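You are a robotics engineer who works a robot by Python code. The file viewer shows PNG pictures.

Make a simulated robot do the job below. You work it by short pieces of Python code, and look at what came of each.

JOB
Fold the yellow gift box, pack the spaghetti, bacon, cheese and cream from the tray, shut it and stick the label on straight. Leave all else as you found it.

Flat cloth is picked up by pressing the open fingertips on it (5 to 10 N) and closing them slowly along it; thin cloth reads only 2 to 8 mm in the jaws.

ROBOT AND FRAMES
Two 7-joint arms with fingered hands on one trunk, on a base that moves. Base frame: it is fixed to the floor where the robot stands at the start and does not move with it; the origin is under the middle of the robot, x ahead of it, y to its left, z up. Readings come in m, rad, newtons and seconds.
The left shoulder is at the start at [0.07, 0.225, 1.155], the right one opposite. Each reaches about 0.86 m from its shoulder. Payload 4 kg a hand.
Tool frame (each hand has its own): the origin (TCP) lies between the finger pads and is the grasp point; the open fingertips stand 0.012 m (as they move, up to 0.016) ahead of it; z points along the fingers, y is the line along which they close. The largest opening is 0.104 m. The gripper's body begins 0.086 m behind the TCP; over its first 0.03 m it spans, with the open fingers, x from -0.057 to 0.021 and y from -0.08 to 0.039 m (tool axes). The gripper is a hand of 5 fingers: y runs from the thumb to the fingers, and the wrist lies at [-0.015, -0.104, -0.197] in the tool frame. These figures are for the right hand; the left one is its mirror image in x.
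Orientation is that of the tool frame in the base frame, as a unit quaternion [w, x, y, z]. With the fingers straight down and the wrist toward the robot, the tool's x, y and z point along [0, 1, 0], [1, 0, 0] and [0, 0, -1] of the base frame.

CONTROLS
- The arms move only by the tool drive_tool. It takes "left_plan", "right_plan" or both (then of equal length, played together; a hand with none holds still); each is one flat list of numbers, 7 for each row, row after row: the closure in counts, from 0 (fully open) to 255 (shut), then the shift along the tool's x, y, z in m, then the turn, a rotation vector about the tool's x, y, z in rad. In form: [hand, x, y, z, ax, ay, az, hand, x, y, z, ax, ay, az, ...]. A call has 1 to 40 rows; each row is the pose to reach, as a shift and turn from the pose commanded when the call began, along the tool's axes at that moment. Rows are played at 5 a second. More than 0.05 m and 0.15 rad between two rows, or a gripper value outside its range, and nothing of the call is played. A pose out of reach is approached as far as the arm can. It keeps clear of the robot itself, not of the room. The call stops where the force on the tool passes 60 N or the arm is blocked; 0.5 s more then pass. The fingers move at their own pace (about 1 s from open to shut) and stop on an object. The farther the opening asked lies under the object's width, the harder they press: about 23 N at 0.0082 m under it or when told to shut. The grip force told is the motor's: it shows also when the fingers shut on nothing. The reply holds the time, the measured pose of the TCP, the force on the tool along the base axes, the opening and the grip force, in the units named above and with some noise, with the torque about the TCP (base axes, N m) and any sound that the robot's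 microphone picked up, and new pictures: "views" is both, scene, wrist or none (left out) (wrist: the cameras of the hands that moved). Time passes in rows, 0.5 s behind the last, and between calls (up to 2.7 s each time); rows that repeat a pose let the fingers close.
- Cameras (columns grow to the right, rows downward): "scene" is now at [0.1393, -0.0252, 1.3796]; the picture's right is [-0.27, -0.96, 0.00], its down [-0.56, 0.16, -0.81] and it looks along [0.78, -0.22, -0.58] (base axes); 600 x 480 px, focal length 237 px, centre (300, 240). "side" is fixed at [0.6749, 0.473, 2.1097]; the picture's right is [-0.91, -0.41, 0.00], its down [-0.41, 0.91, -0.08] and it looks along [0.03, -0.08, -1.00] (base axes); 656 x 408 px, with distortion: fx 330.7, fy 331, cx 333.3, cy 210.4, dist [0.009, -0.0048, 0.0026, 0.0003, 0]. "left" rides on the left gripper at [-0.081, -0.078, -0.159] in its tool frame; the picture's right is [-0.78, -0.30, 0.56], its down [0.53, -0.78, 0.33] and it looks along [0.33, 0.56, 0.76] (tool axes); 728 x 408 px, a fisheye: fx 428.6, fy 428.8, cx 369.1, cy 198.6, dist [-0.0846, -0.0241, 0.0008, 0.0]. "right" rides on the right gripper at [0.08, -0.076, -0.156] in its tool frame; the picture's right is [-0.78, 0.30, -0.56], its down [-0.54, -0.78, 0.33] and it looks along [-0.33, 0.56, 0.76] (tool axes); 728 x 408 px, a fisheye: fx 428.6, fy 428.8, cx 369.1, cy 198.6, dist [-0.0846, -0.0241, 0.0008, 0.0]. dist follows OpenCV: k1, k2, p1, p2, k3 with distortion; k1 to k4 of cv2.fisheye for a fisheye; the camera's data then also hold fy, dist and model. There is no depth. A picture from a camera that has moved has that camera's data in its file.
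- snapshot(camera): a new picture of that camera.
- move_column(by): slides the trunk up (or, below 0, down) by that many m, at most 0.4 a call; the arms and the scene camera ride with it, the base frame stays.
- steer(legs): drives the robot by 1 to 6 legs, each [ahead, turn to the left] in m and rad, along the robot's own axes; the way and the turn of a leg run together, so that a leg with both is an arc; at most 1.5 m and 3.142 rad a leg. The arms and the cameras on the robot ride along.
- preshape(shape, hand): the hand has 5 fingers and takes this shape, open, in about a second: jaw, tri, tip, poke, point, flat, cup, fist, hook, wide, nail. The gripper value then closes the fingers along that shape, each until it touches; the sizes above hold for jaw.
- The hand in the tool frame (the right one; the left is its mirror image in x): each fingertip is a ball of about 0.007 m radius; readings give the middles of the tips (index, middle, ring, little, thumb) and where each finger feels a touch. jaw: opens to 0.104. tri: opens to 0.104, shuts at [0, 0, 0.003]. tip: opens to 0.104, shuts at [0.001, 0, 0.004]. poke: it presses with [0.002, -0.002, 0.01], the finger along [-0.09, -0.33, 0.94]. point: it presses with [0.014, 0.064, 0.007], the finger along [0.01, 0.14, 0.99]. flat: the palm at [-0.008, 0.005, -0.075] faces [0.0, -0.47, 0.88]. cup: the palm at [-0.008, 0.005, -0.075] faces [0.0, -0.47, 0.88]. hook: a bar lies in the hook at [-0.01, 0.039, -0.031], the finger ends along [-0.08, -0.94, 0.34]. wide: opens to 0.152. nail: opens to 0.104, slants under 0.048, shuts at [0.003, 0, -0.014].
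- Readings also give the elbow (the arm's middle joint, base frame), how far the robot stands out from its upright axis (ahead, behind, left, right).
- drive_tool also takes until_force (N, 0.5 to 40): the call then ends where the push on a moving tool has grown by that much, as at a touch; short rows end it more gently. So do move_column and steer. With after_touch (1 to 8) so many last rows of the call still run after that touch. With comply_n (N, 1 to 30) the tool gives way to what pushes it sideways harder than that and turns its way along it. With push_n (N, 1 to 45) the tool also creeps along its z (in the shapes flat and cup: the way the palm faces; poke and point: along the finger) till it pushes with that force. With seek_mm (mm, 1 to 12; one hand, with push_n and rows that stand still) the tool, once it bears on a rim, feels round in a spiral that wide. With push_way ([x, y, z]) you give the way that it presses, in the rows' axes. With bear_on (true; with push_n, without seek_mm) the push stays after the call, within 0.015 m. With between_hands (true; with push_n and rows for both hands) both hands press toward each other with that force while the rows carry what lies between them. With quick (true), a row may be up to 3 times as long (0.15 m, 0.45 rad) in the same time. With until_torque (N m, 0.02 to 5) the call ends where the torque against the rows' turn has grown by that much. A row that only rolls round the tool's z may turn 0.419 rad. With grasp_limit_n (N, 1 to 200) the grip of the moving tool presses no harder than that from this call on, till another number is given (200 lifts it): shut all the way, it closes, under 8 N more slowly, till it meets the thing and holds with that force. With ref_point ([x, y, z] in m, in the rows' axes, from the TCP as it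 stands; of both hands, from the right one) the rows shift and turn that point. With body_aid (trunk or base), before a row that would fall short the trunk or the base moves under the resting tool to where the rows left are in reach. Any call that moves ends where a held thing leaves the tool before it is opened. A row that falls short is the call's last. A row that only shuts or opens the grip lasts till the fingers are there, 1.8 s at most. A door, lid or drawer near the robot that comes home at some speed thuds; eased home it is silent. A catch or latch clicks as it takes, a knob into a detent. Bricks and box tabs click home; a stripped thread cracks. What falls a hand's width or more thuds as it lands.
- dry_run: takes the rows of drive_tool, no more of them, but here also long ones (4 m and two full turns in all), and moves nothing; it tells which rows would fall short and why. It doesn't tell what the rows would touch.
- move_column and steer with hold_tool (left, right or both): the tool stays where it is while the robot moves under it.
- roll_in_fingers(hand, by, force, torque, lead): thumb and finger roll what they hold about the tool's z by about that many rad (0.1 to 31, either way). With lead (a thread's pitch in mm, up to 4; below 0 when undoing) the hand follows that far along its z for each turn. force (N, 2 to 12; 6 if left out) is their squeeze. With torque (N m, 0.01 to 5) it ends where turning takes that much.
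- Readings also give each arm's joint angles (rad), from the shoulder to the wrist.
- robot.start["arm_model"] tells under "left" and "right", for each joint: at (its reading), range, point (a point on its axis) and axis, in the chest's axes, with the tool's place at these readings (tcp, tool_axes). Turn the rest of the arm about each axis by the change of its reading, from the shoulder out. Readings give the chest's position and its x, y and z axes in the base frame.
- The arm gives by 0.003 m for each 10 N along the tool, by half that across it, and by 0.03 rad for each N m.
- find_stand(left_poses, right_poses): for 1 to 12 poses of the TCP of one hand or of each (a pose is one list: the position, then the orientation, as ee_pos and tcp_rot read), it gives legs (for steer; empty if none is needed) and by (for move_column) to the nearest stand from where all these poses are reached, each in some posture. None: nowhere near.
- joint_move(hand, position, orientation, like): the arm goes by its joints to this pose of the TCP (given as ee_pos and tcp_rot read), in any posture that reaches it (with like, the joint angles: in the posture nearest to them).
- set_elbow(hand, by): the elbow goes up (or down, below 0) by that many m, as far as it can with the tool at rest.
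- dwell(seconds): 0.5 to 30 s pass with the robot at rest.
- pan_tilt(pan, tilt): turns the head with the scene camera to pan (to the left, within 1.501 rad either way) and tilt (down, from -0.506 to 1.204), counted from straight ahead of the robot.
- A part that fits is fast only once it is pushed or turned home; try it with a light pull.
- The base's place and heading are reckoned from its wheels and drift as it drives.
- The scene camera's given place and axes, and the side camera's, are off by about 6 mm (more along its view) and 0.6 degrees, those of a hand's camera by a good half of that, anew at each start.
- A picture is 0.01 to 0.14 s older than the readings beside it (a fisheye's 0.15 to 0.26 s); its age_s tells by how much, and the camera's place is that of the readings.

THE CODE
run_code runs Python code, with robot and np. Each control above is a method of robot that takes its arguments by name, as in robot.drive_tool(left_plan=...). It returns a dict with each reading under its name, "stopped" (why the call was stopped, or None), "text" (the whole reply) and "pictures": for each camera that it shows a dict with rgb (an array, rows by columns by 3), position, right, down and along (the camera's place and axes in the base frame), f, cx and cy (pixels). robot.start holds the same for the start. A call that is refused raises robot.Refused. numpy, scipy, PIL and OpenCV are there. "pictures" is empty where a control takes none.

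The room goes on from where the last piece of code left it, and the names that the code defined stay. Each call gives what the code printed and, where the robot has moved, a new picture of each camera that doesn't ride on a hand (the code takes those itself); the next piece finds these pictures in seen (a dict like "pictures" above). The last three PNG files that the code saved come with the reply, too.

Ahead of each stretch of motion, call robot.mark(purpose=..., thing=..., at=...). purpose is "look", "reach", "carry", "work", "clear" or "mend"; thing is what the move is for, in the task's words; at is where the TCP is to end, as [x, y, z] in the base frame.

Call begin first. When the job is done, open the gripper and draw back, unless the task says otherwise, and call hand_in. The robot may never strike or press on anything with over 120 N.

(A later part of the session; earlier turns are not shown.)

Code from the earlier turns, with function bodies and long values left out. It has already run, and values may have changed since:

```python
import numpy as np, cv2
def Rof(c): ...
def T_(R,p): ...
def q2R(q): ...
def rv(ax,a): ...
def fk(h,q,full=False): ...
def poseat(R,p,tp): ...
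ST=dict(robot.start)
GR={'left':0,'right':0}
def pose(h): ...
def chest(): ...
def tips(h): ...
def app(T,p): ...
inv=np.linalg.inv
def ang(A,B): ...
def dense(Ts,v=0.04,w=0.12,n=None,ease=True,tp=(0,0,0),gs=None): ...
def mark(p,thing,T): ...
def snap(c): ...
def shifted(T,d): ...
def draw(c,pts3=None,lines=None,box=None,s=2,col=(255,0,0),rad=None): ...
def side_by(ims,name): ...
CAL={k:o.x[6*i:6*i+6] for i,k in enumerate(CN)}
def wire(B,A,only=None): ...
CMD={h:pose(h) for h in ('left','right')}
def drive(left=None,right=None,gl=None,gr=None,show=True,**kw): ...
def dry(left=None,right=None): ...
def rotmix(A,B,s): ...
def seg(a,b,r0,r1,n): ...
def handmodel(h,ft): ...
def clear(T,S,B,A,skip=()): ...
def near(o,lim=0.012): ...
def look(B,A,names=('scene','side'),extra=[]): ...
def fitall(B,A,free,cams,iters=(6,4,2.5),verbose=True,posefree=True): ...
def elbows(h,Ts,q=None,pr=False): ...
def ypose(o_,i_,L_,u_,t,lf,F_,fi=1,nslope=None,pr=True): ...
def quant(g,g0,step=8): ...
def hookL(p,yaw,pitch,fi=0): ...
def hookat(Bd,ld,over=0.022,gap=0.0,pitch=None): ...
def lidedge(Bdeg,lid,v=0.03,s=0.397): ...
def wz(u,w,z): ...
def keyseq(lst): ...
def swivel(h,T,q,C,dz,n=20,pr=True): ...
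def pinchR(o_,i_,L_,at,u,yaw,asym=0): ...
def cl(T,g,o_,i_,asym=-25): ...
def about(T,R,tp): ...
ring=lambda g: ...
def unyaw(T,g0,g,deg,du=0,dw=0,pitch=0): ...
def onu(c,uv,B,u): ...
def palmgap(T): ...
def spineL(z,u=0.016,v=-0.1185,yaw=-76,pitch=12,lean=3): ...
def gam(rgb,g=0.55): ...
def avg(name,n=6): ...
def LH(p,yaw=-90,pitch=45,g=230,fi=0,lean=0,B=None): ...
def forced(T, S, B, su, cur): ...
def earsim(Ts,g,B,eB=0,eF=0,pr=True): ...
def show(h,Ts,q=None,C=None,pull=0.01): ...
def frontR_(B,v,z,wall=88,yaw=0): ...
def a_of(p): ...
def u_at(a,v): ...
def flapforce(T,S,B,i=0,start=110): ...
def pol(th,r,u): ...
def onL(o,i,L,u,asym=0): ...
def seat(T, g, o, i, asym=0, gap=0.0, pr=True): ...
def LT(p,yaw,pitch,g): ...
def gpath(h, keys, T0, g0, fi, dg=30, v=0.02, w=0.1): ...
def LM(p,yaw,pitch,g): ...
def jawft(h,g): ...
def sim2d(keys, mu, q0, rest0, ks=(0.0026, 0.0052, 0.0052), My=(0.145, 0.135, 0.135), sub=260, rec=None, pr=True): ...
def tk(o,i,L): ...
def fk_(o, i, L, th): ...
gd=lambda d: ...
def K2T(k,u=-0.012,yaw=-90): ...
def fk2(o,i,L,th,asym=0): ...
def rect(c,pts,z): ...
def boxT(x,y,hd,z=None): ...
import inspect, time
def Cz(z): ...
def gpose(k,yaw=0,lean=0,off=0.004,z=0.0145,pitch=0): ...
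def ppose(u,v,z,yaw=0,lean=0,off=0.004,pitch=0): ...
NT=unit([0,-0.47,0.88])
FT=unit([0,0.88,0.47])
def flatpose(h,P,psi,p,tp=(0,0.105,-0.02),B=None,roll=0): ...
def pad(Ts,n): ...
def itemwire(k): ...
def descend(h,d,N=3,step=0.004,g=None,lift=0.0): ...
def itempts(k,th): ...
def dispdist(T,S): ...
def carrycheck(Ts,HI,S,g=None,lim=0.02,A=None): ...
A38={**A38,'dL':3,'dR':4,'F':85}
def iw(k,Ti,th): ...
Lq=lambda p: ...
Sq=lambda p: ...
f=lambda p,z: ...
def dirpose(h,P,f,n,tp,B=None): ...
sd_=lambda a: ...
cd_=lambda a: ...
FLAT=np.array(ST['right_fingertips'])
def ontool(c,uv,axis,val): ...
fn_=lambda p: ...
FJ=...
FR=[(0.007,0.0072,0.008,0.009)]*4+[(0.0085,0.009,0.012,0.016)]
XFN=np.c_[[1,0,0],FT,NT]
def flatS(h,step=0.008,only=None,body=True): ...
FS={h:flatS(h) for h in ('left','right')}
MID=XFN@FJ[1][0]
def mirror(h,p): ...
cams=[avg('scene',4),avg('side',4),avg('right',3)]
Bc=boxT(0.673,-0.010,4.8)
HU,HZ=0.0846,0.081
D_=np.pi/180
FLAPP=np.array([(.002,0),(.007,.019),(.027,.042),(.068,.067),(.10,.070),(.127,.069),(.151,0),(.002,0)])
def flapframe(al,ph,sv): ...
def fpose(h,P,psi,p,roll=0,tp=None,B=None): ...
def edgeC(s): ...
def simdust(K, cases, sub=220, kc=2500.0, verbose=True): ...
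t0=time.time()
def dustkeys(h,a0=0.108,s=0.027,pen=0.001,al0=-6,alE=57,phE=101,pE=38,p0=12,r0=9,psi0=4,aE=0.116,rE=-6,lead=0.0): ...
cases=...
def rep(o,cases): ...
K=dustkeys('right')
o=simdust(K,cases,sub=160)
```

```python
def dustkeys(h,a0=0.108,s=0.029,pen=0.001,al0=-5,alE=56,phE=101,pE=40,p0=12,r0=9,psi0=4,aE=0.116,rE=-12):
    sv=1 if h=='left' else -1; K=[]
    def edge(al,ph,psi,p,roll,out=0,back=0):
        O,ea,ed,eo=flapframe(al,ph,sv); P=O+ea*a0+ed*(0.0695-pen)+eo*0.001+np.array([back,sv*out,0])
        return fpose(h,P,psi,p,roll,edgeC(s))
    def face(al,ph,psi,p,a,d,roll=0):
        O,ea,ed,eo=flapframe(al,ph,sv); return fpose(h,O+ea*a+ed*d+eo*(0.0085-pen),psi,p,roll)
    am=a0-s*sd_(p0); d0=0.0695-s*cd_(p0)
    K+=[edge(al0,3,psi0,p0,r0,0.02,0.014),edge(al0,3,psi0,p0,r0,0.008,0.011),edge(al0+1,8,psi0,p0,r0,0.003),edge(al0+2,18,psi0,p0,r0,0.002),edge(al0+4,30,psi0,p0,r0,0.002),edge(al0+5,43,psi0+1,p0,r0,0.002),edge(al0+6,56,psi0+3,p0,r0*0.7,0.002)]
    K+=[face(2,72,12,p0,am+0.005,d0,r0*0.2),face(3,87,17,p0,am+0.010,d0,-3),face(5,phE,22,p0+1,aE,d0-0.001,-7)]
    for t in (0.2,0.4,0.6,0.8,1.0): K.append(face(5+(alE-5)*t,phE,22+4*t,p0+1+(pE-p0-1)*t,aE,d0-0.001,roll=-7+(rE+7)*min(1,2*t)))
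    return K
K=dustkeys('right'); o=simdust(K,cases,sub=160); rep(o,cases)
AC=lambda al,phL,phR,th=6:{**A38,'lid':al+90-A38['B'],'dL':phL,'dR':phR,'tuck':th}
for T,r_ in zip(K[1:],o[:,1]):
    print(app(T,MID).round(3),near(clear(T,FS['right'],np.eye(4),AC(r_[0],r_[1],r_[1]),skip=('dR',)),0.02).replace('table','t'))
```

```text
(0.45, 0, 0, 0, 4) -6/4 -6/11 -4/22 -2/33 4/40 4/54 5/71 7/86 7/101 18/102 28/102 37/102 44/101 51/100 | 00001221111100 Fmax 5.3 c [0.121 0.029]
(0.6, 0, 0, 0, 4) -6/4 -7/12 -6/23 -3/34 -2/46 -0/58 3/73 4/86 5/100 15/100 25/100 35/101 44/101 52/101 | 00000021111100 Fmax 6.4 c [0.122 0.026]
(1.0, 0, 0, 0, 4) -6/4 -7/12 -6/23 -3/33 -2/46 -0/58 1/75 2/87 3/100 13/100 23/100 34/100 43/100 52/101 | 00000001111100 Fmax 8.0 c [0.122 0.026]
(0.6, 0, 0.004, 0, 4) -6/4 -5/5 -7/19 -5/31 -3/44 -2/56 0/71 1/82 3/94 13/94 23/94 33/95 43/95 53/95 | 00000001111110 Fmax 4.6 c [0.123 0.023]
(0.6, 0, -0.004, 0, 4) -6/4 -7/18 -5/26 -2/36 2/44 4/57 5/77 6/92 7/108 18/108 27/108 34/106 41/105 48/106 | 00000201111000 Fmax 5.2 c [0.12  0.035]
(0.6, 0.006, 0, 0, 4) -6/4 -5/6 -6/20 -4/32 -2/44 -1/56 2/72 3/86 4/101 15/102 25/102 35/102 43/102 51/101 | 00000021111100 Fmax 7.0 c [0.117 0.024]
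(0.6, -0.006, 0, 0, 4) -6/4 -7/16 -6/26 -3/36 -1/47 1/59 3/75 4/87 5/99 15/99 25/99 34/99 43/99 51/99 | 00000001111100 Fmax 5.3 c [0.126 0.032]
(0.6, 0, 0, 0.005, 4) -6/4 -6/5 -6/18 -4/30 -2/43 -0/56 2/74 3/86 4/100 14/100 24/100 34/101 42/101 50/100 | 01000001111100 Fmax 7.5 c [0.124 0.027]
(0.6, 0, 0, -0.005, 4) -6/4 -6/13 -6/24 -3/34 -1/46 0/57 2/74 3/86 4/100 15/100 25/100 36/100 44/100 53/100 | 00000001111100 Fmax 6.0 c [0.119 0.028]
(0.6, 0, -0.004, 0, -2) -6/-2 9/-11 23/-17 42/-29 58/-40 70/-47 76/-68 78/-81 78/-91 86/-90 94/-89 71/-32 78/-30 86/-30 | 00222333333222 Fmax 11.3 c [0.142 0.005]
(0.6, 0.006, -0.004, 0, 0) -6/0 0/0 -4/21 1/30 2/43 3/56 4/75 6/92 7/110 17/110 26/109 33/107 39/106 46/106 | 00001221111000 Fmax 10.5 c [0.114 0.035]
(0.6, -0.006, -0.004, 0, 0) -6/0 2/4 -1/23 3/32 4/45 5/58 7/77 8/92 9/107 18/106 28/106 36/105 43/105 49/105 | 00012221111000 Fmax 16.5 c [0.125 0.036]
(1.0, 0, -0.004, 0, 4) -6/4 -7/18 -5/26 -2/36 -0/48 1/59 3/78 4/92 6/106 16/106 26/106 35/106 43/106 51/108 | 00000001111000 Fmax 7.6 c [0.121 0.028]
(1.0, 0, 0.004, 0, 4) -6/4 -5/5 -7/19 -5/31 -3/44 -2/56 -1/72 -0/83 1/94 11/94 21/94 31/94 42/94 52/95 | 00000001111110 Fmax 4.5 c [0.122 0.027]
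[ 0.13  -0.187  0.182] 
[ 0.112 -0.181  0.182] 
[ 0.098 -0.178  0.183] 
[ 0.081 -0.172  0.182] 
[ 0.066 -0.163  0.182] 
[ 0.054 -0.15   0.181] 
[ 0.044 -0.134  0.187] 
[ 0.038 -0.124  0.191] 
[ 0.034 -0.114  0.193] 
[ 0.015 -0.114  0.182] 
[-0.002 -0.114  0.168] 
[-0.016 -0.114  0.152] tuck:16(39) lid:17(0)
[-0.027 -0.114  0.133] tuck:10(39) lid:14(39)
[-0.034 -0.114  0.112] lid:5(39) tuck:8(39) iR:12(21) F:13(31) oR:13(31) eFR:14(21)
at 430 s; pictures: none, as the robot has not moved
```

```python
def fpose(h,P,psi,p,roll=0,tp=None,B=None):
    sv=1 if h=='left' else -1
    f0=np.array([cd_(p),0,-sd_(p)]); n0=np.array([0,-sv,0.]); f=f0*cd_(psi)+n0*sd_(psi); n=n0*cd_(psi)-f0*sd_(psi); n=rv(f,np.radians(roll*sv))@n
    return dirpose(h,P,f,n,MID if tp is None else tp,np.eye(4) if B is None else B)
KW=dict(r0=8,rE=-8,alE=56,pE=42)
K=dustkeys('right',**KW); o=simdust(K,cases,sub=160); rep(o,cases)
for T,r_ in zip(K[1:],o[:,1]):
    print(app(T,MID).round(3),near(clear(T,FS['right'],np.eye(4),AC(r_[0],r_[1],r_[1]),skip=('dR',)),0.02).replace('table','t'))
KL=dustkeys('left',**KW)
for h,KK,q0 in (('right',K,np.array(ST['right_joint angles'])),('left',KL,np.array([-0.06,0.55,-0.26,1.81,1.63,-0.4,0.5]))):
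    show(h,[Bc@KK[i] for i in (0,4,9,12,14)],q0,pull=0.05)
```

```text
(0.45, 0, 0, 0, 4) -6/4 -6/10 -5/22 3/26 3/40 3/55 5/73 6/87 7/101 17/102 28/102 38/102 48/102 58/101 | 00022221111111 Fmax 4.6 c [0.117 0.036]
(0.6, 0, 0, 0, 4) -6/4 -6/11 -6/23 -4/34 -2/46 -1/57 1/75 2/87 3/99 13/100 23/100 33/100 44/100 54/100 | 00000021111111 Fmax 4.1 c [0.114 0.045]
(1.0, 0, 0, 0, 4) -6/4 -6/11 -6/23 -4/33 -2/46 -1/57 -0/75 1/87 2/99 12/99 22/99 33/99 43/99 53/99 | 00000021111111 Fmax 5.0 c [0.113 0.047]
(0.6, 0, 0.004, 0, 4) -6/4 -5/4 -6/17 -4/30 -3/43 -2/55 -1/72 0/83 1/94 11/94 21/94 32/94 42/94 52/94 | 00000022111111 Fmax 3.7 c [0.113 0.049]
(0.6, 0, -0.004, 0, 4) -6/4 -7/17 -5/26 -2/36 -0/47 2/59 3/78 4/92 5/106 15/106 26/106 36/106 46/106 56/106 | 00000221111111 Fmax 5.0 c [0.116 0.041]
(0.6, 0.006, 0, 0, 4) -6/4 -5/6 -6/20 -4/31 -2/44 -1/56 0/73 1/87 3/101 13/101 23/101 34/101 44/101 55/101 | 00000021111111 Fmax 4.5 c [0.11 0.04]
(0.6, -0.006, 0, 0, 4) -6/4 -7/16 -6/25 -3/35 -1/47 0/59 1/76 2/88 3/99 13/99 23/99 32/99 42/98 52/98 | 00000221111111 Fmax 3.8 c [0.117 0.053]
(0.6, 0, 0, 0.005, 4) -6/4 -6/6 -7/19 -4/31 -3/44 -1/57 1/75 2/87 3/100 13/100 23/100 32/100 42/100 52/100 | 02000221111111 Fmax 5.9 c [0.116 0.045]
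(0.6, 0, 0, -0.005, 4) -6/4 -7/12 -6/23 -3/33 -1/45 -0/57 1/75 2/87 3/99 13/100 24/100 34/99 44/99 54/99 | 00000021111111 Fmax 4.3 c [0.111 0.049]
(0.6, 0, -0.004, 0, -2) -6/-2 3/-3 23/-17 43/-30 59/-40 70/-47 77/-70 78/-84 78/-94 86/-94 93/-91 72/-35 78/-34 85/-33 | 00222333333222 Fmax 17.9 c [0.147 0.011]
(0.6, 0.006, -0.004, 0, 0) -6/0 -1/2 -6/22 -3/33 -1/45 1/58 2/77 3/92 4/108 15/108 25/108 35/108 45/107 54/106 | 00000221111111 Fmax 13.4 c [0.11  0.041]
(0.6, -0.006, -0.004, 0, 0) -6/0 -9/23 -7/31 -3/39 -1/50 3/60 4/79 5/92 6/104 15/104 25/104 35/104 44/104 54/104 | 00000221111111 Fmax 4.2 c [0.119 0.049]
(1.0, 0, -0.004, 0, 4) -6/4 -7/17 -5/26 -2/36 -1/47 1/59 2/79 3/92 4/105 15/106 25/106 35/106 45/106 55/106 | 00000021111111 Fmax 5.2 c [0.115 0.042]
(1.0, 0, 0.004, 0, 4) -6/4 -5/4 -7/18 -4/30 -3/43 -2/55 -2/72 -1/84 -0/94 10/94 20/94 30/94 40/94 51/94 | 00000022111111 Fmax 5.0 c [0.111 0.052]
[ 0.13  -0.187  0.182] 
[ 0.112 -0.181  0.182] 
[ 0.098 -0.178  0.183] 
[ 0.081 -0.172  0.183] 
[ 0.067 -0.163  0.182] 
[ 0.054 -0.15   0.181] 
[ 0.044 -0.134  0.187] 
[ 0.038 -0.124  0.191] 
[ 0.034 -0.114  0.193] 
[ 0.015 -0.114  0.182] 
[-0.002 -0.114  0.168] 
[-0.016 -0.114  0.152] 
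[-0.027 -0.114  0.133] lid:18(0)
[-0.034 -0.114  0.112] F:13(31) iR:13(21) oR:15(31) lid:15(0) eFR:16(21)
[ 0.731 -0.142  1.081] [ 0.04  0.06  0.16  1.74  1.09 -0.88  0.5 ] e0.000 m0.46 elb [ 0.27 -0.25  1.07] wr [ 0.57 -0.29  1.12]
[ 0.676 -0.119  1.082] [-0.13  0.12  0.07  1.92  1.07 -0.77  0.6 ] e0.000 m0.52 elb [ 0.21 -0.26  1.07] wr [ 0.52 -0.27  1.12]
[ 0.618 -0.099  1.114] [-0.18  0.23  0.05  1.92  1.53 -0.9   0.58] e0.000 m0.59 elb [ 0.2  -0.3   1.08] wr [ 0.5  -0.29  1.11]
[ 0.585 -0.106  1.101] [-0.25  0.36  0.02  2.03  1.43 -0.95  0.99] e0.000 m0.48 elb [ 0.18 -0.34  1.1 ] wr [ 0.48 -0.3   1.13]
[ 0.582 -0.109  1.077] [-0.22  0.44 -0.03  1.99  1.41 -1.    1.18] e0.000 m0.53 elb [ 0.19 -0.36  1.1 ] wr [ 0.49 -0.31  1.13]
[0.708 0.129 1.081] [-0.09  0.29 -0.15  1.9   0.71 -0.47  1.11] e0.000 m0.61 elb [0.22 0.32 1.08] wr [0.53 0.25 1.12]
[0.658 0.099 1.082] [-0.23  0.22 -0.17  2.04  0.57 -0.47  1.15] e0.000 m0.47 elb [0.18 0.3  1.08] wr [0.48 0.22 1.12]
[0.604 0.068 1.114] [-0.17  0.63 -0.46  2.06  1.22 -0.15  1.09] e0.000 m0.46 elb [0.2  0.41 1.13] wr [0.46 0.24 1.11]
[0.57  0.07  1.101] [-0.33  0.5  -0.25  2.17  1.08 -0.53  1.37] e0.000 m0.35 elb [0.16 0.38 1.12] wr [0.44 0.25 1.13]
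[0.566 0.073 1.077] [-0.31  0.51 -0.25  2.13  1.11 -0.66  1.51] e0.000 m0.38 elb [0.16 0.38 1.12] wr [0.45 0.25 1.13]
at 430 s; pictures: none, as the robot has not moved
```

```python
SL=Bc@shifted(KL[0],[-0.004,0.006,0]); SR=Bc@shifted(K[0],[-0.004,-0.006,0])
L0,R0=CMD['left'],CMD['right']; mL,mR=mirror('left',MID),MID
print(app(inv(Bc)@L0,mL),app(inv(Bc)@R0,mR),np.degrees(ang(L0,SL)),np.degrees(ang(R0,SR)))
Lk=[L0,poseat(rotmix(L0,SL,0.3),app(Bc,[0.0,0.0,0.265]),mL),poseat(rotmix(L0,SL,0.65),app(Bc,[0.01,0.14,0.225]),mL),poseat(rotmix(L0,SL,0.9),app(Bc,[0.06,0.215,0.19]),mL),SL]
Lp=dense(Lk,v=0.035,w=0.125,tp=mL); n=len(Lp)
Rp=dense([R0,poseat(rotmix(R0,SR,0.6),app(Bc,[0.09,-0.228,0.188]),mR),SR],n=n,tp=mR)
for a,b in zip(Lp,Rp): print(app(inv(Bc)@a,mL).round(3),near(clear(a,FS['left'],Bc,A38),0.03),'disp %.0f'%(dispdist(a,FS['left'])*1000),'|',app(inv(Bc)@b,mR).round(3),near(clear(b,FS['right'],Bc,A38),0.03))
dry(left=Lp,right=Rp); elbows('left',Lp,pr=True); elbows('right',Rp)
```

```text
[ 0.0369 -0.1039  0.2927] [ 0.0421 -0.2524  0.1888] 140.06854443207902 29.635027060297528
[ 0.033 -0.097  0.291] tuck:25(31) disp 403 | [ 0.044 -0.252  0.189] 
[ 0.024 -0.082  0.287]  disp 382 | [ 0.047 -0.25   0.189] 
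[ 0.016 -0.065  0.283]  disp 359 | [ 0.05  -0.249  0.189] 
[ 0.008 -0.048  0.278]  disp 338 | [ 0.054 -0.247  0.189] 
[ 0.003 -0.03   0.273]  disp 318 | [ 0.058 -0.245  0.189] 
[ 0.    -0.012  0.268]  disp 300 | [ 0.061 -0.243  0.189] 
[0.    0.006 0.263]  disp 281 | [ 0.065 -0.241  0.189] 
[0.002 0.026 0.258]  disp 265 | [ 0.069 -0.239  0.189] 
[0.003 0.046 0.253]  disp 250 | [ 0.073 -0.237  0.188] 
[0.004 0.068 0.247]  disp 238 | [ 0.078 -0.235  0.188] 
[0.006 0.089 0.241]  disp 229 | [ 0.082 -0.232  0.188] 
[0.008 0.109 0.235]  disp 221 | [ 0.086 -0.23   0.188] 
[0.009 0.129 0.229]  disp 210 | [ 0.091 -0.228  0.188] 
[0.011 0.147 0.222]  disp 199 | [ 0.095 -0.225  0.188] 
[0.017 0.167 0.215]  disp 185 | [ 0.1   -0.223  0.187] dR:30(0)
[0.026 0.187 0.207]  disp 168 | [ 0.104 -0.22   0.187] dR:27(0)
[0.038 0.204 0.199]  disp 153 | [ 0.109 -0.217  0.186] dR:26(0)
[0.052 0.214 0.193]  disp 144 | [ 0.114 -0.214  0.185] dR:24(0)
[0.067 0.214 0.188]  disp 144 | [ 0.119 -0.211  0.184] dR:24(0)
[0.095 0.211 0.185] dL:17(0) disp 147 | [ 0.124 -0.208  0.183] dR:24(2)
[0.119 0.207 0.183] dL:19(0) disp 149 | [ 0.128 -0.206  0.182] dR:22(2)
[0.129 0.205 0.182] dL:21(2) disp 152 | [ 0.129 -0.205  0.182] dR:22(2)
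dry: every row is in reach
left fingertips at the last pose, as now bent (base frame): [[0.78, 0.198, 1.084], [0.785, 0.2, 1.061], [0.772, 0.205, 1.043], [0.743, 0.207, 1.026], [0.739, 0.193, 1.135]]
right fingertips at the last pose, as now bent (base frame): [[0.813, -0.201, 1.087], [0.819, -0.203, 1.063], [0.806, -0.208, 1.043], [0.777, -0.215, 1.027], [0.775, -0.204, 1.124]]
[0.506 0.384 1.3  ] [ 1.21  0.55 -1.31  1.8   1.21 -0.98 -0.3 ] 359
[0.489 0.403 1.288] [ 1.14  0.62 -1.29  1.87  1.18 -0.92 -0.21] 347
[0.467 0.424 1.275] [ 1.06  0.7  -1.27  1.95  1.14 -0.85 -0.1 ] 334
[0.444 0.443 1.265] [ 0.98  0.77 -1.24  2.02  1.09 -0.78 -0.  ] 325
[0.419 0.459 1.256] [ 0.89  0.84 -1.22  2.07  1.05 -0.7   0.09] 319
[0.396 0.473 1.25 ] [ 0.8   0.89 -1.19  2.11  1.   -0.61  0.19] 313
[0.374 0.483 1.246] [ 0.71  0.94 -1.15  2.12  0.96 -0.53  0.28] 301
[0.352 0.492 1.243] [ 0.61  0.99 -1.11  2.14  0.92 -0.44  0.37] 284
[0.331 0.5   1.24 ] [ 0.51  1.02 -1.05  2.14  0.87 -0.36  0.46] 269
[0.31  0.505 1.237] [ 0.39  1.05 -0.98  2.14  0.82 -0.28  0.57] 254
[0.288 0.507 1.233] [ 0.25  1.06 -0.89  2.14  0.78 -0.22  0.66] 241
[0.266 0.507 1.226] [ 0.11  1.05 -0.77  2.14  0.74 -0.17  0.75] 229
[0.244 0.503 1.217] [-0.02  1.03 -0.66  2.14  0.73 -0.13  0.82] 220
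[0.223 0.496 1.208] [-0.14  0.99 -0.56  2.13  0.72 -0.11  0.87] 212
[0.207 0.49  1.201] [-0.21  0.95 -0.48  2.12  0.75 -0.08  0.92] 204
[0.196 0.483 1.193] [-0.26  0.91 -0.42  2.09  0.78 -0.07  0.96] 197
[0.188 0.471 1.18 ] [-0.28  0.86 -0.37  2.07  0.81 -0.09  1.01] 191
[0.182 0.449 1.16 ] [-0.29  0.76 -0.3   2.05  0.82 -0.14  1.04] 188
[0.179 0.415 1.132] [-0.27  0.62 -0.24  2.03  0.8  -0.24  1.08] 187
[0.195 0.377 1.107] [-0.19  0.48 -0.21  1.98  0.76 -0.34  1.12] 187
[0.213 0.348 1.092] [-0.13  0.39 -0.19  1.93  0.72 -0.41  1.16] 185
[0.222 0.336 1.087] [-0.1   0.35 -0.18  1.91  0.7  -0.44  1.17] 184
left elbow end [0.222 0.336 1.087] forearm-table [359, 347, 334, 325, 319, 313, 301, 284, 269, 254, 241, 229, 220, 212, 204, 197, 191, 188, 187, 187, 185, 184] q [-0.1   0.35 -0.18  1.91  0.7  -0.44  1.17] m 0.6
right elbow end [ 0.27  -0.226  1.07 ] forearm-table [249, 247, 245, 242, 239, 237, 234, 231, 228, 225, 221, 217, 213, 209, 205, 201, 197, 193, 189, 185, 182, 180] q [ 0.05 -0.01  0.25  1.75  1.07 -0.96  0.45] m 0.4
at 430 s; pictures: scene, side
```

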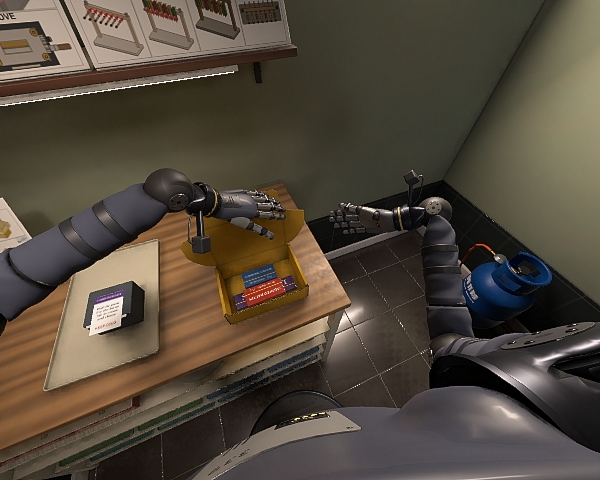

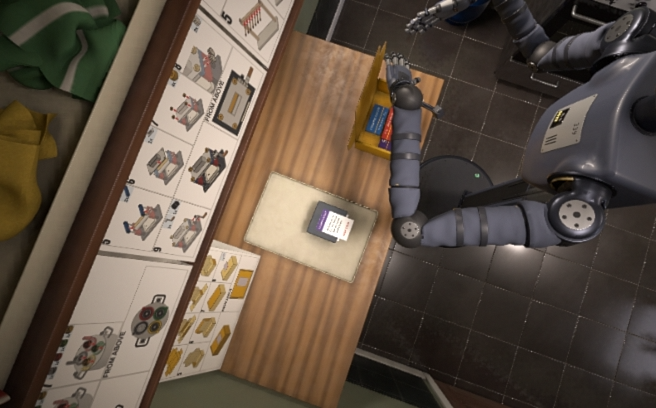

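```python
mark('reach','yellow gift box (dust flaps)',SL)
drive(left=Lp,right=Rp,gl=0,gr=0)
print(np.array(ST['left_fingertips'])*[-1,1,1]-FLAT)
cams=[avg('scene',4),avg('side',4),avg('left',3),avg('right',3)]
draw(cams[2],lines=wire(Bc,A38),pts3=tips('left'),rad=0.007).save('l.png'); draw(cams[3],lines=wire(Bc,A38),pts3=tips('right'),rad=0.007).save('r.png'); look(Bc,A38)
```

```text
t 434.4 stopped: None
  left [0.7009 0.1343 1.0801] F [-1.1, 0.3, -0.8] M [-0.02, 0.02, 0.04] gap 0.0 gf 0.0 q [-0.1   0.34 -0.17  1.91  0.73 -0.44  1.14]
  right [ 0.7262 -0.1475  1.0815] F [-0.2, -0.3, -0.9] M [0.0, -0.01, -0.02] gap 0.0 gf 0.1 q [ 0.02  0.23  0.03  1.75  1.16 -0.74  0.6 ]
  > left joints allow a turn about the tool's z of: [5.76, -2.443]
  > right joints allow a turn about the tool's z of: [2.793, -2.967]
  > stops so far: 1
  err left [-0.0027 -0.0008 -0.0009] 0.005
  err right [-0.0011  0.0005  0.0005] 0.005
[[-0.0004 -0.0004  0.0015]
 [-0.0013  0.0003  0.    ]
 [ 0.     -0.0009  0.0003]
 [-0.0001  0.0008  0.0002]
 [ 0.0005 -0.0007 -0.001 ]]
at 434 s; pictures: scene, side, l.png, r.png, a.png
```

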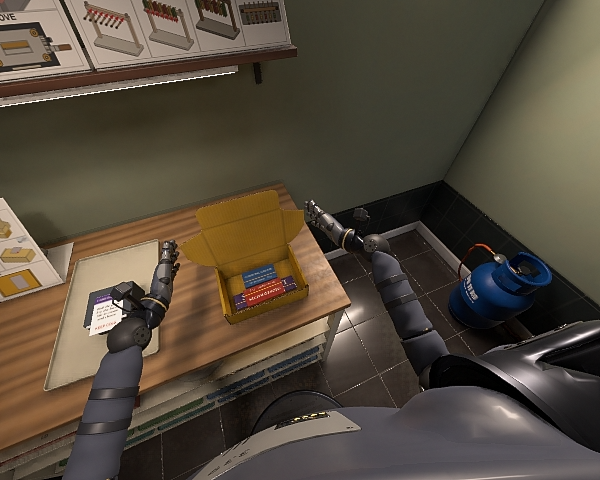

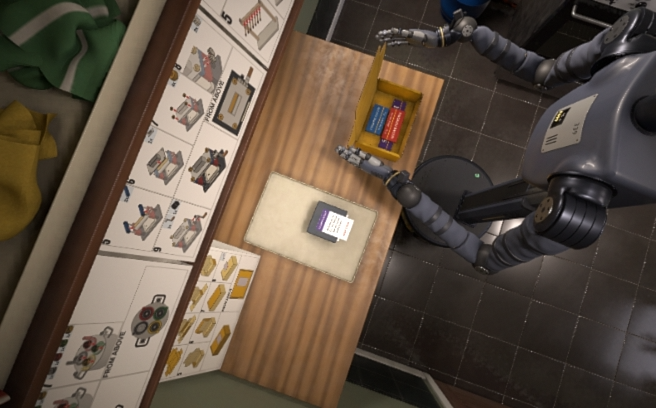

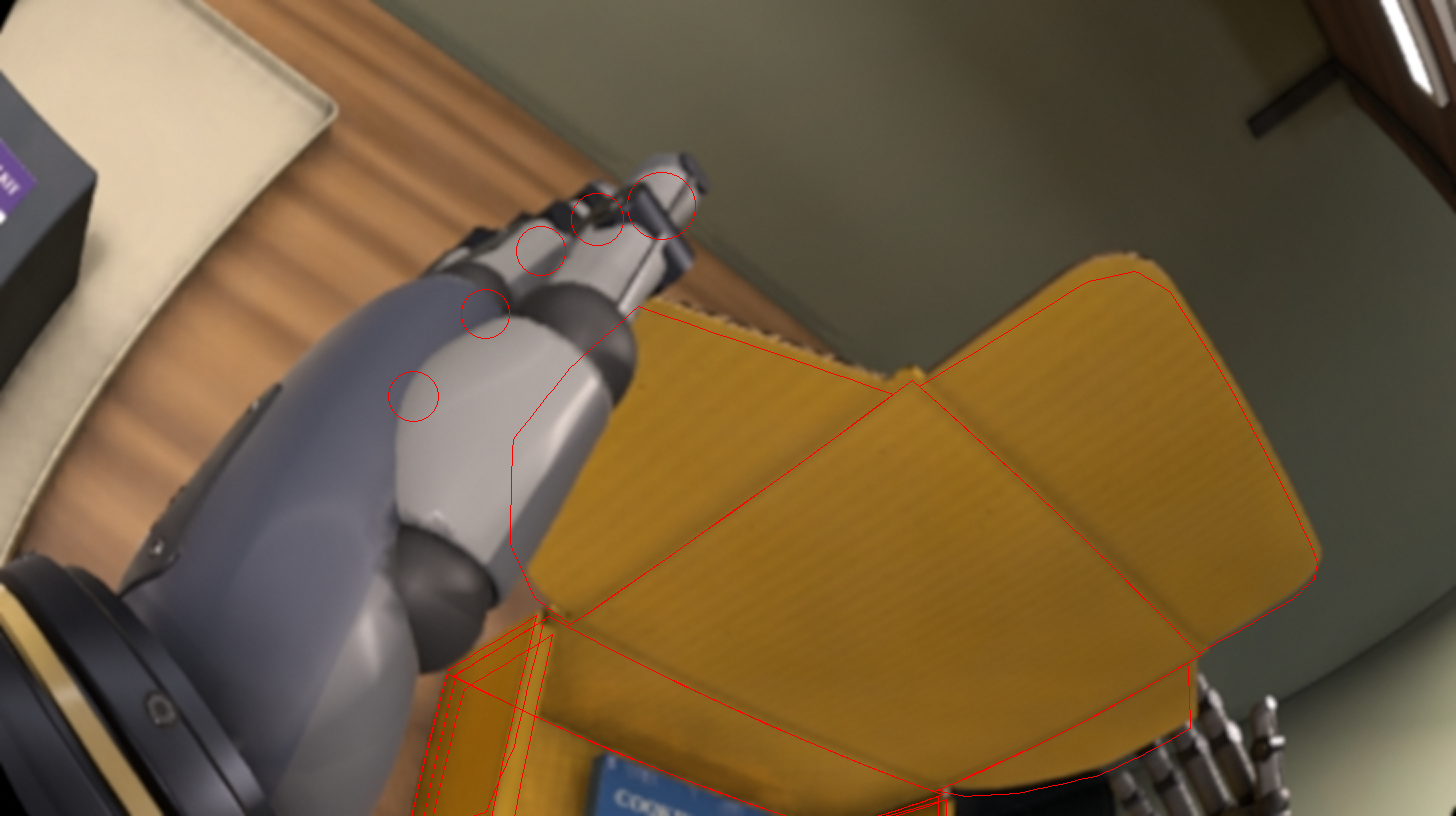

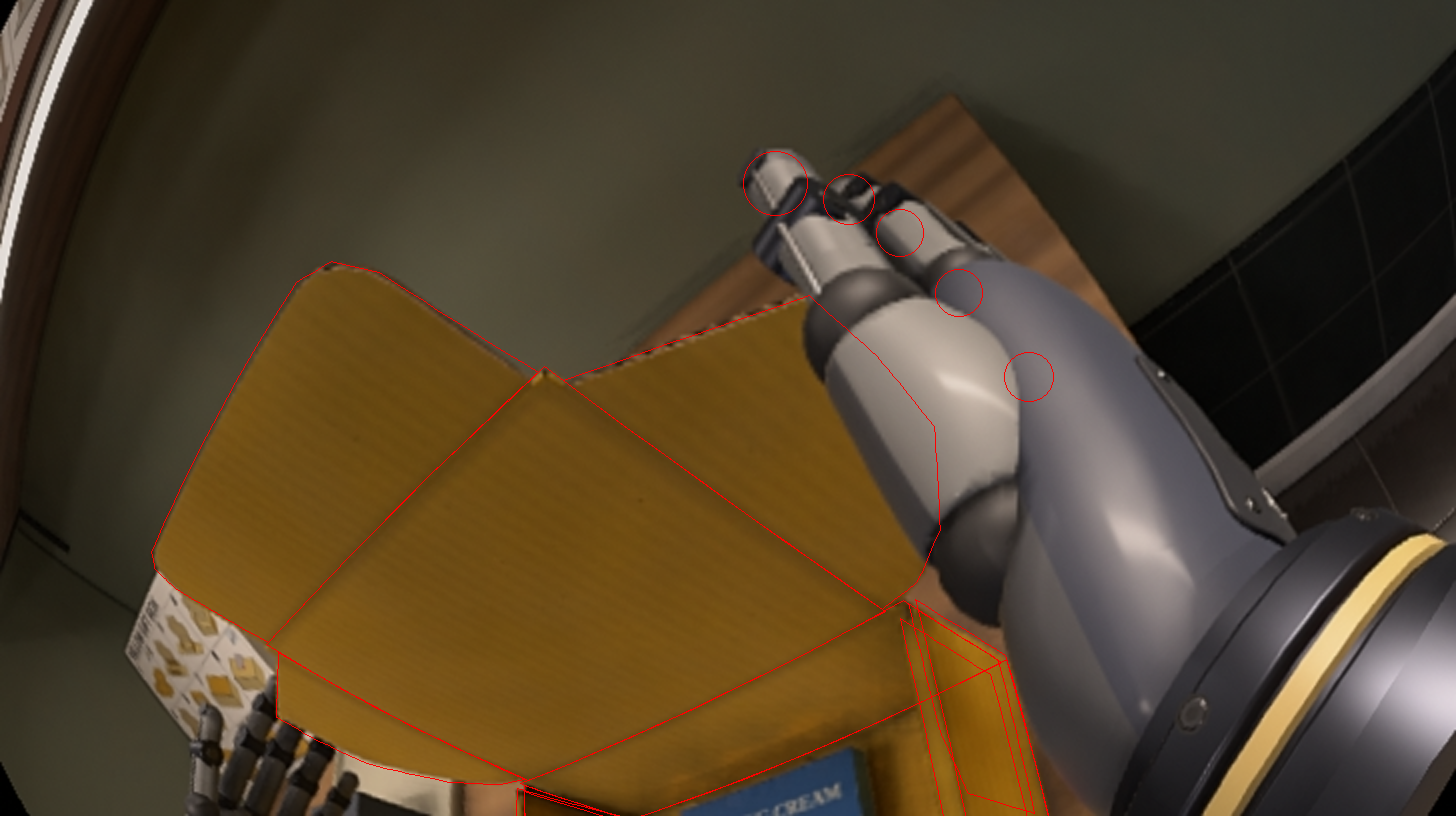

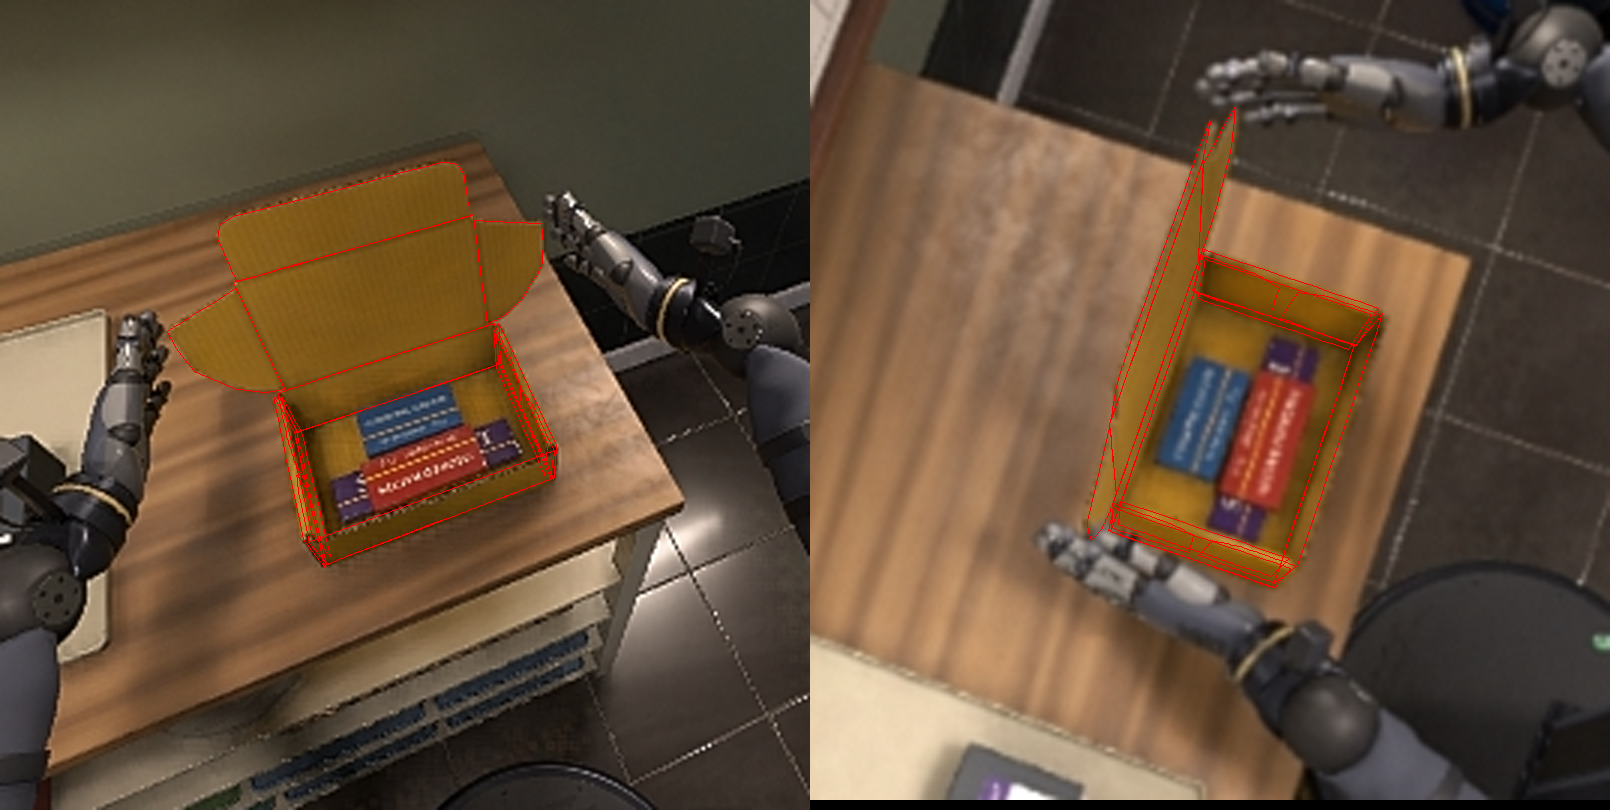

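```python
def camT(c): return T_(Rof(c),c['position'])
CT={h:inv(T_(q2R(robot.start[h+'_tcp_rot']),robot.start[h+'_ee_pos']))@camT(robot.start['pictures'][h]) if h in robot.start['pictures'] else None for h in ('left','right')}
print({h:(None if v is None else v.round(4)) for h,v in CT.items()})
def drytips(h):
    t=robot.dry_run(**{h+'_plan':[GR[h],0,0,0,0,0,0]})['text']; return np.array(eval(t.split('(base frame):')[1].strip().split('\n')[0]))
for h in ('left','right'):
    raw=snap(h); print(h,'age',raw.get('age_s'),'cam in tool',(inv(pose(h))@camT(raw))[:3,3].round(4))
    m=mirror(h,MID); print('  mid tip in box: cmd',app(inv(Bc)@CMD[h],m).round(4),'meas',app(inv(Bc)@pose(h),m).round(4),'dry',app(inv(Bc),drytips(h)[1]).round(4))
for cc in (cams,cams[:2],[cams[0],cams[1],cams[3]]): Bn,An=fitall(Bc,A38,['B','F','lid','tuck','dL','dR'],cc)
print(CAL)
```

```text
{'left': array([[-0.7766,  0.5346,  0.3333, -0.0804],
       [-0.2976, -0.7776,  0.5538, -0.0779],
       [ 0.5552,  0.3309,  0.763 , -0.1591],
       [ 0.    ,  0.    ,  0.    ,  1.    ]]), 'right': array([[-0.776 , -0.5356, -0.333 ,  0.0819],
       [ 0.2966, -0.7759,  0.5567, -0.0758],
       [-0.5566,  0.3333,  0.761 , -0.156 ],
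       [ 0.    ,  0.    ,  0.    ,  1.    ]])}
left age 0.246 cam in tool [-0.0831 -0.0766 -0.1599]
  mid tip in box: cmd [0.1294 0.2047 0.1818] meas [0.1269 0.2037 0.1807] dry [0.1305 0.2038 0.1805]
right age 0.158 cam in tool [ 0.0807 -0.075  -0.1553]
  mid tip in box: cmd [ 0.1294 -0.2047  0.1818] meas [ 0.1283 -0.204   0.1818] dry [ 0.1293 -0.2045  0.1825]
fit [ 0.6725 -0.0096  4.79  ] {'B': (85.0, 0.7), 'F': (84.9, 0.5), 'lid': (0.7, 0.9), 'tuck': (2.7, 0.6), 'dL': (0.7, 0.7), 'dR': (2.0, 1.0)} n [177, 136, 77, 84] med 0.62
fit [ 0.6724 -0.0102  4.8039] {'B': (84.2, 1.0), 'F': (85.0, 0.5), 'lid': (2.0, 1.5), 'tuck': (2.2, 0.8), 'dL': (1.4, 1.0), 'dR': (4.8, 1.2)} n [178, 147] med 0.42
fit [ 0.6723 -0.01    4.6141] {'B': (85.4, 0.8), 'F': (85.2, 0.5), 'lid': (0.3, 1.0), 'tuck': (2.5, 0.6), 'dL': (0.8, 0.7), 'dR': (2.9, 1.0)} n [174, 138, 86] med 0.43
{'scene': array([ 0.0009, -0.0011, -0.0031, -0.0044, -0.0014,  0.0059]), 'side': array([ 0.0012,  0.0008, -0.0008,  0.0053,  0.0022,  0.0078]), 'left': array([ 0.0034, -0.0033,  0.0019,  0.0004,  0.0141, -0.0002]), 'right': array([ 0.0023,  0.0013, -0.0109,  0.0005, -0.0038,  0.003 ])}
at 434 s; pictures: scene, side
```

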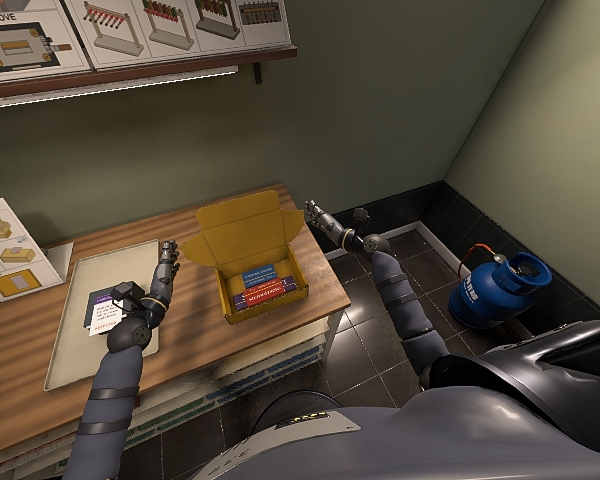

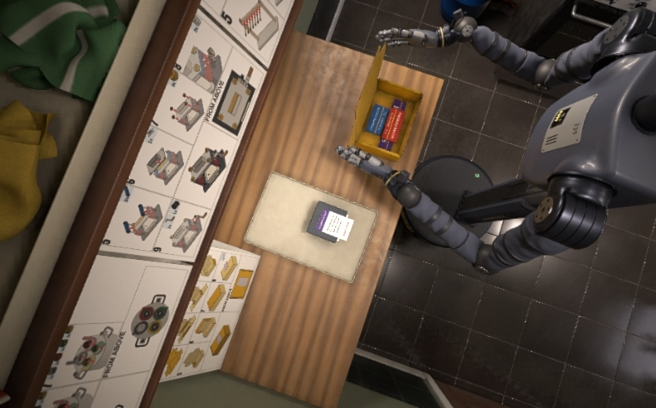

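```python
Bc=boxT(0.6724,-0.0098,4.75); A38={**A38,'B':85.3,'lid':0.4,'tuck':2.6,'dL':1,'dR':2.5}
HU=0.081+0.079*cd_(85.3)
def dustkeys(h,a0=0.106,s=0.029,pen=0.001,al0=-4.5,alE=57,phE=101,pE=42,p0=12,r0=10,psi0=4,aE=0.116,rE=-8):
    sv=1 if h=='left' else -1; K=[]
    def edge(al,ph,psi,p,roll,out=0,back=0):
        O,ea,ed,eo=flapframe(al,ph,sv); P=O+ea*a0+ed*(0.0695-pen)+eo*0.001+np.array([back,sv*out,0])
        return fpose(h,P,psi,p,roll,edgeC(s))
    def face(al,ph,psi,p,a,d,roll=0):
        O,ea,ed,eo=flapframe(al,ph,sv); return fpose(h,O+ea*a+ed*d+eo*(0.0085-pen),psi,p,roll)
    am=a0-s*sd_(p0); d0=0.0695-s*cd_(p0)
    K+=[edge(al0,2,psi0,p0,r0,0.02,0.014),edge(al0,2,psi0,p0,r0,0.007,0.013),edge(al0+3,3,psi0,p0,r0,0.0055),edge(al0+8,9,psi0,p0,r0,0.005),edge(al0+9,22,psi0,p0,r0,0.003),edge(al0+8,38,psi0+1,p0,r0,0.002),edge(al0+7,55,psi0+3,p0,r0*0.7,0.002)]
    K+=[face(3,72,12,p0,am+0.005,d0,r0*0.2),face(4,87,17,p0,am+0.010,d0,-3),face(6,phE,22,p0+1,aE,d0-0.001,-7)]
    for t in (0.2,0.4,0.6,0.8,1.0): K.append(face(6+(alE-6)*t,phE,22+4*t,p0+1+(pE-p0-1)*t,aE,d0-0.001,roll=-7+(rE+7)*min(1,2*t)))
    return K
cases=[(mu,0,0,0,1) for mu in (0.45,0.6,1.0)]+[(0.6,0,0.003,0,1),(0.6,0,-0.003,0,1),(0.6,0.005,0,0,1),(0.6,-0.005,0,0,1),(0.6,0,0,0.004,1),(0.6,0,0,-0.004,1),(0.6,0,-0.003,0,-2),(0.6,0,0,0,-2),(0.6,0,0.003,0,-2),(0.6,0.005,-0.003,0,0),(0.6,-0.005,-0.003,0,0),(1.0,0,-0.003,0,1),(1.0,0,0.003,0,1)]
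K=dustkeys('right'); o=simdust(K,cases,sub=160); rep(o,cases)
```

```text
(0.45, 0, 0, 0, 1) -6/1 -2/1 1/9 1/26 1/41 1/56 3/74 4/87 4/100 15/100 25/100 35/100 45/100 54/100 | 00000021111111 Fmax 3.8 c [0.114 0.046]
(0.6, 0, 0, 0, 1) -6/1 -2/1 2/9 1/26 1/42 1/57 1/75 2/87 3/99 13/99 24/99 34/99 44/99 54/99 | 00000021111111 Fmax 3.8 c [0.114 0.046]
(1.0, 0, 0, 0, 1) -6/1 -2/1 2/8 1/26 0/42 0/57 0/75 1/87 2/99 12/99 22/99 33/99 43/99 53/99 | 00000021111111 Fmax 4.7 c [0.113 0.049]
(0.6, 0, 0.003, 0, 1) -6/1 -5/1 2/3 -0/23 -1/40 -1/55 -0/73 1/84 2/95 12/95 22/95 32/95 42/95 52/95 | 00000022111111 Fmax 3.5 c [0.112 0.05 ]
(0.6, 0, -0.003, 0, 1) -6/1 1/2 3/13 3/27 3/43 4/57 4/77 5/91 6/104 16/104 26/104 36/104 46/104 57/104 | 00000021111111 Fmax 4.4 c [0.116 0.041]
(0.6, 0.005, 0, 0, 1) -6/1 -4/1 2/6 -0/25 -1/41 -1/56 0/74 1/87 2/100 13/100 23/100 33/100 44/100 54/100 | 00000021111111 Fmax 4.1 c [0.11  0.043]
(0.6, -0.005, 0, 0, 1) -6/1 -0/2 2/12 2/27 2/42 2/58 2/76 3/88 4/99 13/99 23/99 33/99 43/98 52/98 | 00000021111111 Fmax 3.5 c [0.116 0.053]
(0.6, 0, 0, 0.004, 1) -6/1 -3/1 3/4 0/26 0/42 1/56 2/75 3/87 4/99 13/100 23/100 33/100 43/100 53/100 | 00000021111111 Fmax 5.0 c [0.115 0.045]
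(0.6, 0, 0, -0.004, 1) -6/1 -2/2 2/9 1/26 1/41 1/56 2/75 3/87 3/99 14/99 24/99 34/99 44/99 54/99 | 00000021111111 Fmax 3.8 c [0.111 0.05 ]
(0.6, 0, -0.003, 0, -2) -6/-2 2/-1 9/0 2/28 2/43 2/58 3/77 4/91 5/104 15/104 25/104 36/104 46/104 56/104 | 00000021111111 Fmax 7.5 c [0.115 0.043]
(0.6, 0, 0, 0, -2) -6/-2 -1/-2 7/-1 0/26 0/42 0/57 1/75 2/87 3/99 13/99 23/99 33/99 44/99 54/99 | 00000021111111 Fmax 5.7 c [0.113 0.047]
(0.6, 0, 0.003, 0, -2) -6/-2 -3/-2 4/-1 0/22 -0/39 -1/55 0/73 1/84 2/95 12/95 22/95 32/95 42/95 52/95 | 00000022111111 Fmax 3.8 c [0.112 0.05 ]
(0.6, 0.005, -0.003, 0, 0) -6/0 -0/1 4/6 1/27 1/42 2/57 3/76 4/91 5/105 15/105 25/105 36/105 46/105 56/105 | 00000021111111 Fmax 5.4 c [0.111 0.04 ]
(0.6, -0.005, -0.003, 0, 0) -6/0 2/0 1/17 2/30 3/45 3/59 4/78 5/91 5/103 15/103 25/103 34/102 44/102 54/102 | 00000021111111 Fmax 6.3 c [0.117 0.05 ]
(1.0, 0, -0.003, 0, 1) -6/1 1/2 3/13 3/27 3/43 3/57 2/78 4/91 5/104 15/104 25/104 35/104 45/104 56/104 | 00000021111111 Fmax 5.1 c [0.115 0.044]
(1.0, 0, 0.003, 0, 1) -6/1 -5/1 2/3 -1/23 -1/40 -1/56 -1/73 -1/85 0/95 10/95 20/95 31/95 41/95 51/95 | 00000022111111 Fmax 5.7 c [0.111 0.053]
at 434 s; pictures: none, as the robot has not moved
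```

```python
KR=[Bc@T for T in dustkeys('right')]; KL=[Bc@T for T in dustkeys('left')]
def both(KL_,KR_,v=0.008,w=0.06,**kw):
    Lp=dense([CMD['left']]+KL_,v=v,w=w,tp=mL); Rp=dense([CMD['right']]+KR_,v=v,w=w,tp=mR); n=max(len(Lp),len(Rp))
    Lp=dense([CMD['left']]+KL_,v=v,w=w,tp=mL,n=n); Rp=dense([CMD['right']]+KR_,v=v,w=w,tp=mR,n=n)
    return Lp,Rp
Lp,Rp=both(KL[1:6],KR[1:6],v=0.007); print(len(Lp))
mark('work','yellow gift box (dust flaps)',KL[-1])
drive(left=Lp,right=Rp,gl=0,gr=0)
def inspect_(A,free=('lid','tuck','dL','dR'),hands=True,posefree=True):
    cams=[avg('scene',4),avg('side',4)]+([avg('left',3),avg('right',3)] if hands else [])
    Bn,An=fitall(Bc,A,list(free),cams,posefree=posefree)
    print('alpha %.1f'%(An['lid']+An['B']-90))
    if hands: side_by([draw(cams[2],lines=wire(Bn,An),s=1.4),draw(cams[3],lines=wire(Bn,An),s=1.4)],'l.png')
    look(Bn,An); return Bn,An
def robotspheres():
    S=[]
    for h in ('left','right'):
        H=FS[h] if ST[h+'_shape']=='flat' else handmodel(h,ST[h+'_fingertips']); S.append(np.c_[app(pose(h),H[:,:3]),H[:,3]])
        pp=app(chest(),fk(h,ST[h+'_joint angles'],True)[1])
        S.append(np.array(seg(pp[1],pp[3],0.07,0.06,10)+seg(pp[3],pp[5],0.06,0.048,12)))
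    return np.vstack(S)
AC=lambda al,phL,phR,th=3:{**A38,'lid':al+90-A38['B'],'dL':phL,'dR':phR,'tuck':th}
Bn,An=inspect_(AC(1,42,42))
```

```text
16
t 438.1 stopped: None
  left [0.6441 0.0971 1.0769] F [-0.3, 4.4, 0.4] M [0.01, -0.04, 0.33] gap 0.0 gf 0.0 q [-0.27  0.23 -0.18  2.06  0.57 -0.46  1.12]
  right [ 0.6616 -0.1184  1.0782] F [-0.2, -3.5, 2.9] M [-0.15, -0.15, -0.17] gap 0.096 gf 0.0 q [-0.18  0.26 -0.04  1.96  1.07 -0.64  0.67]
  > left_touch: [[-0.0123, 0.0796, -0.0326], -, -, -, -]
  > right_touch: [[0.0074, 0.0713, -0.0444], [-0.0103, 0.0725, -0.0432], [-0.0307, 0.0743, -0.0376], -, -]
  > left joints allow a turn about the tool's z of: [5.585, -2.443]
  > right joints allow a turn about the tool's z of: [2.443, -0.175]
  > stops so far: 1
  err left [0.0011 0.0037 0.0026] 0.015
  err right [ 0.0012 -0.0019  0.0039] 0.015
fit [ 0.6645 -0.0133  1.9081] {'lid': (7.8, 0.2), 'tuck': (0.9, 0.5), 'dL': (36.1, 0.8), 'dR': (36.2, 0.7)} n [133, 170, 88, 87] med 0.5
alpha 3.1
at 438 s; pictures: scene, side, a.png
```

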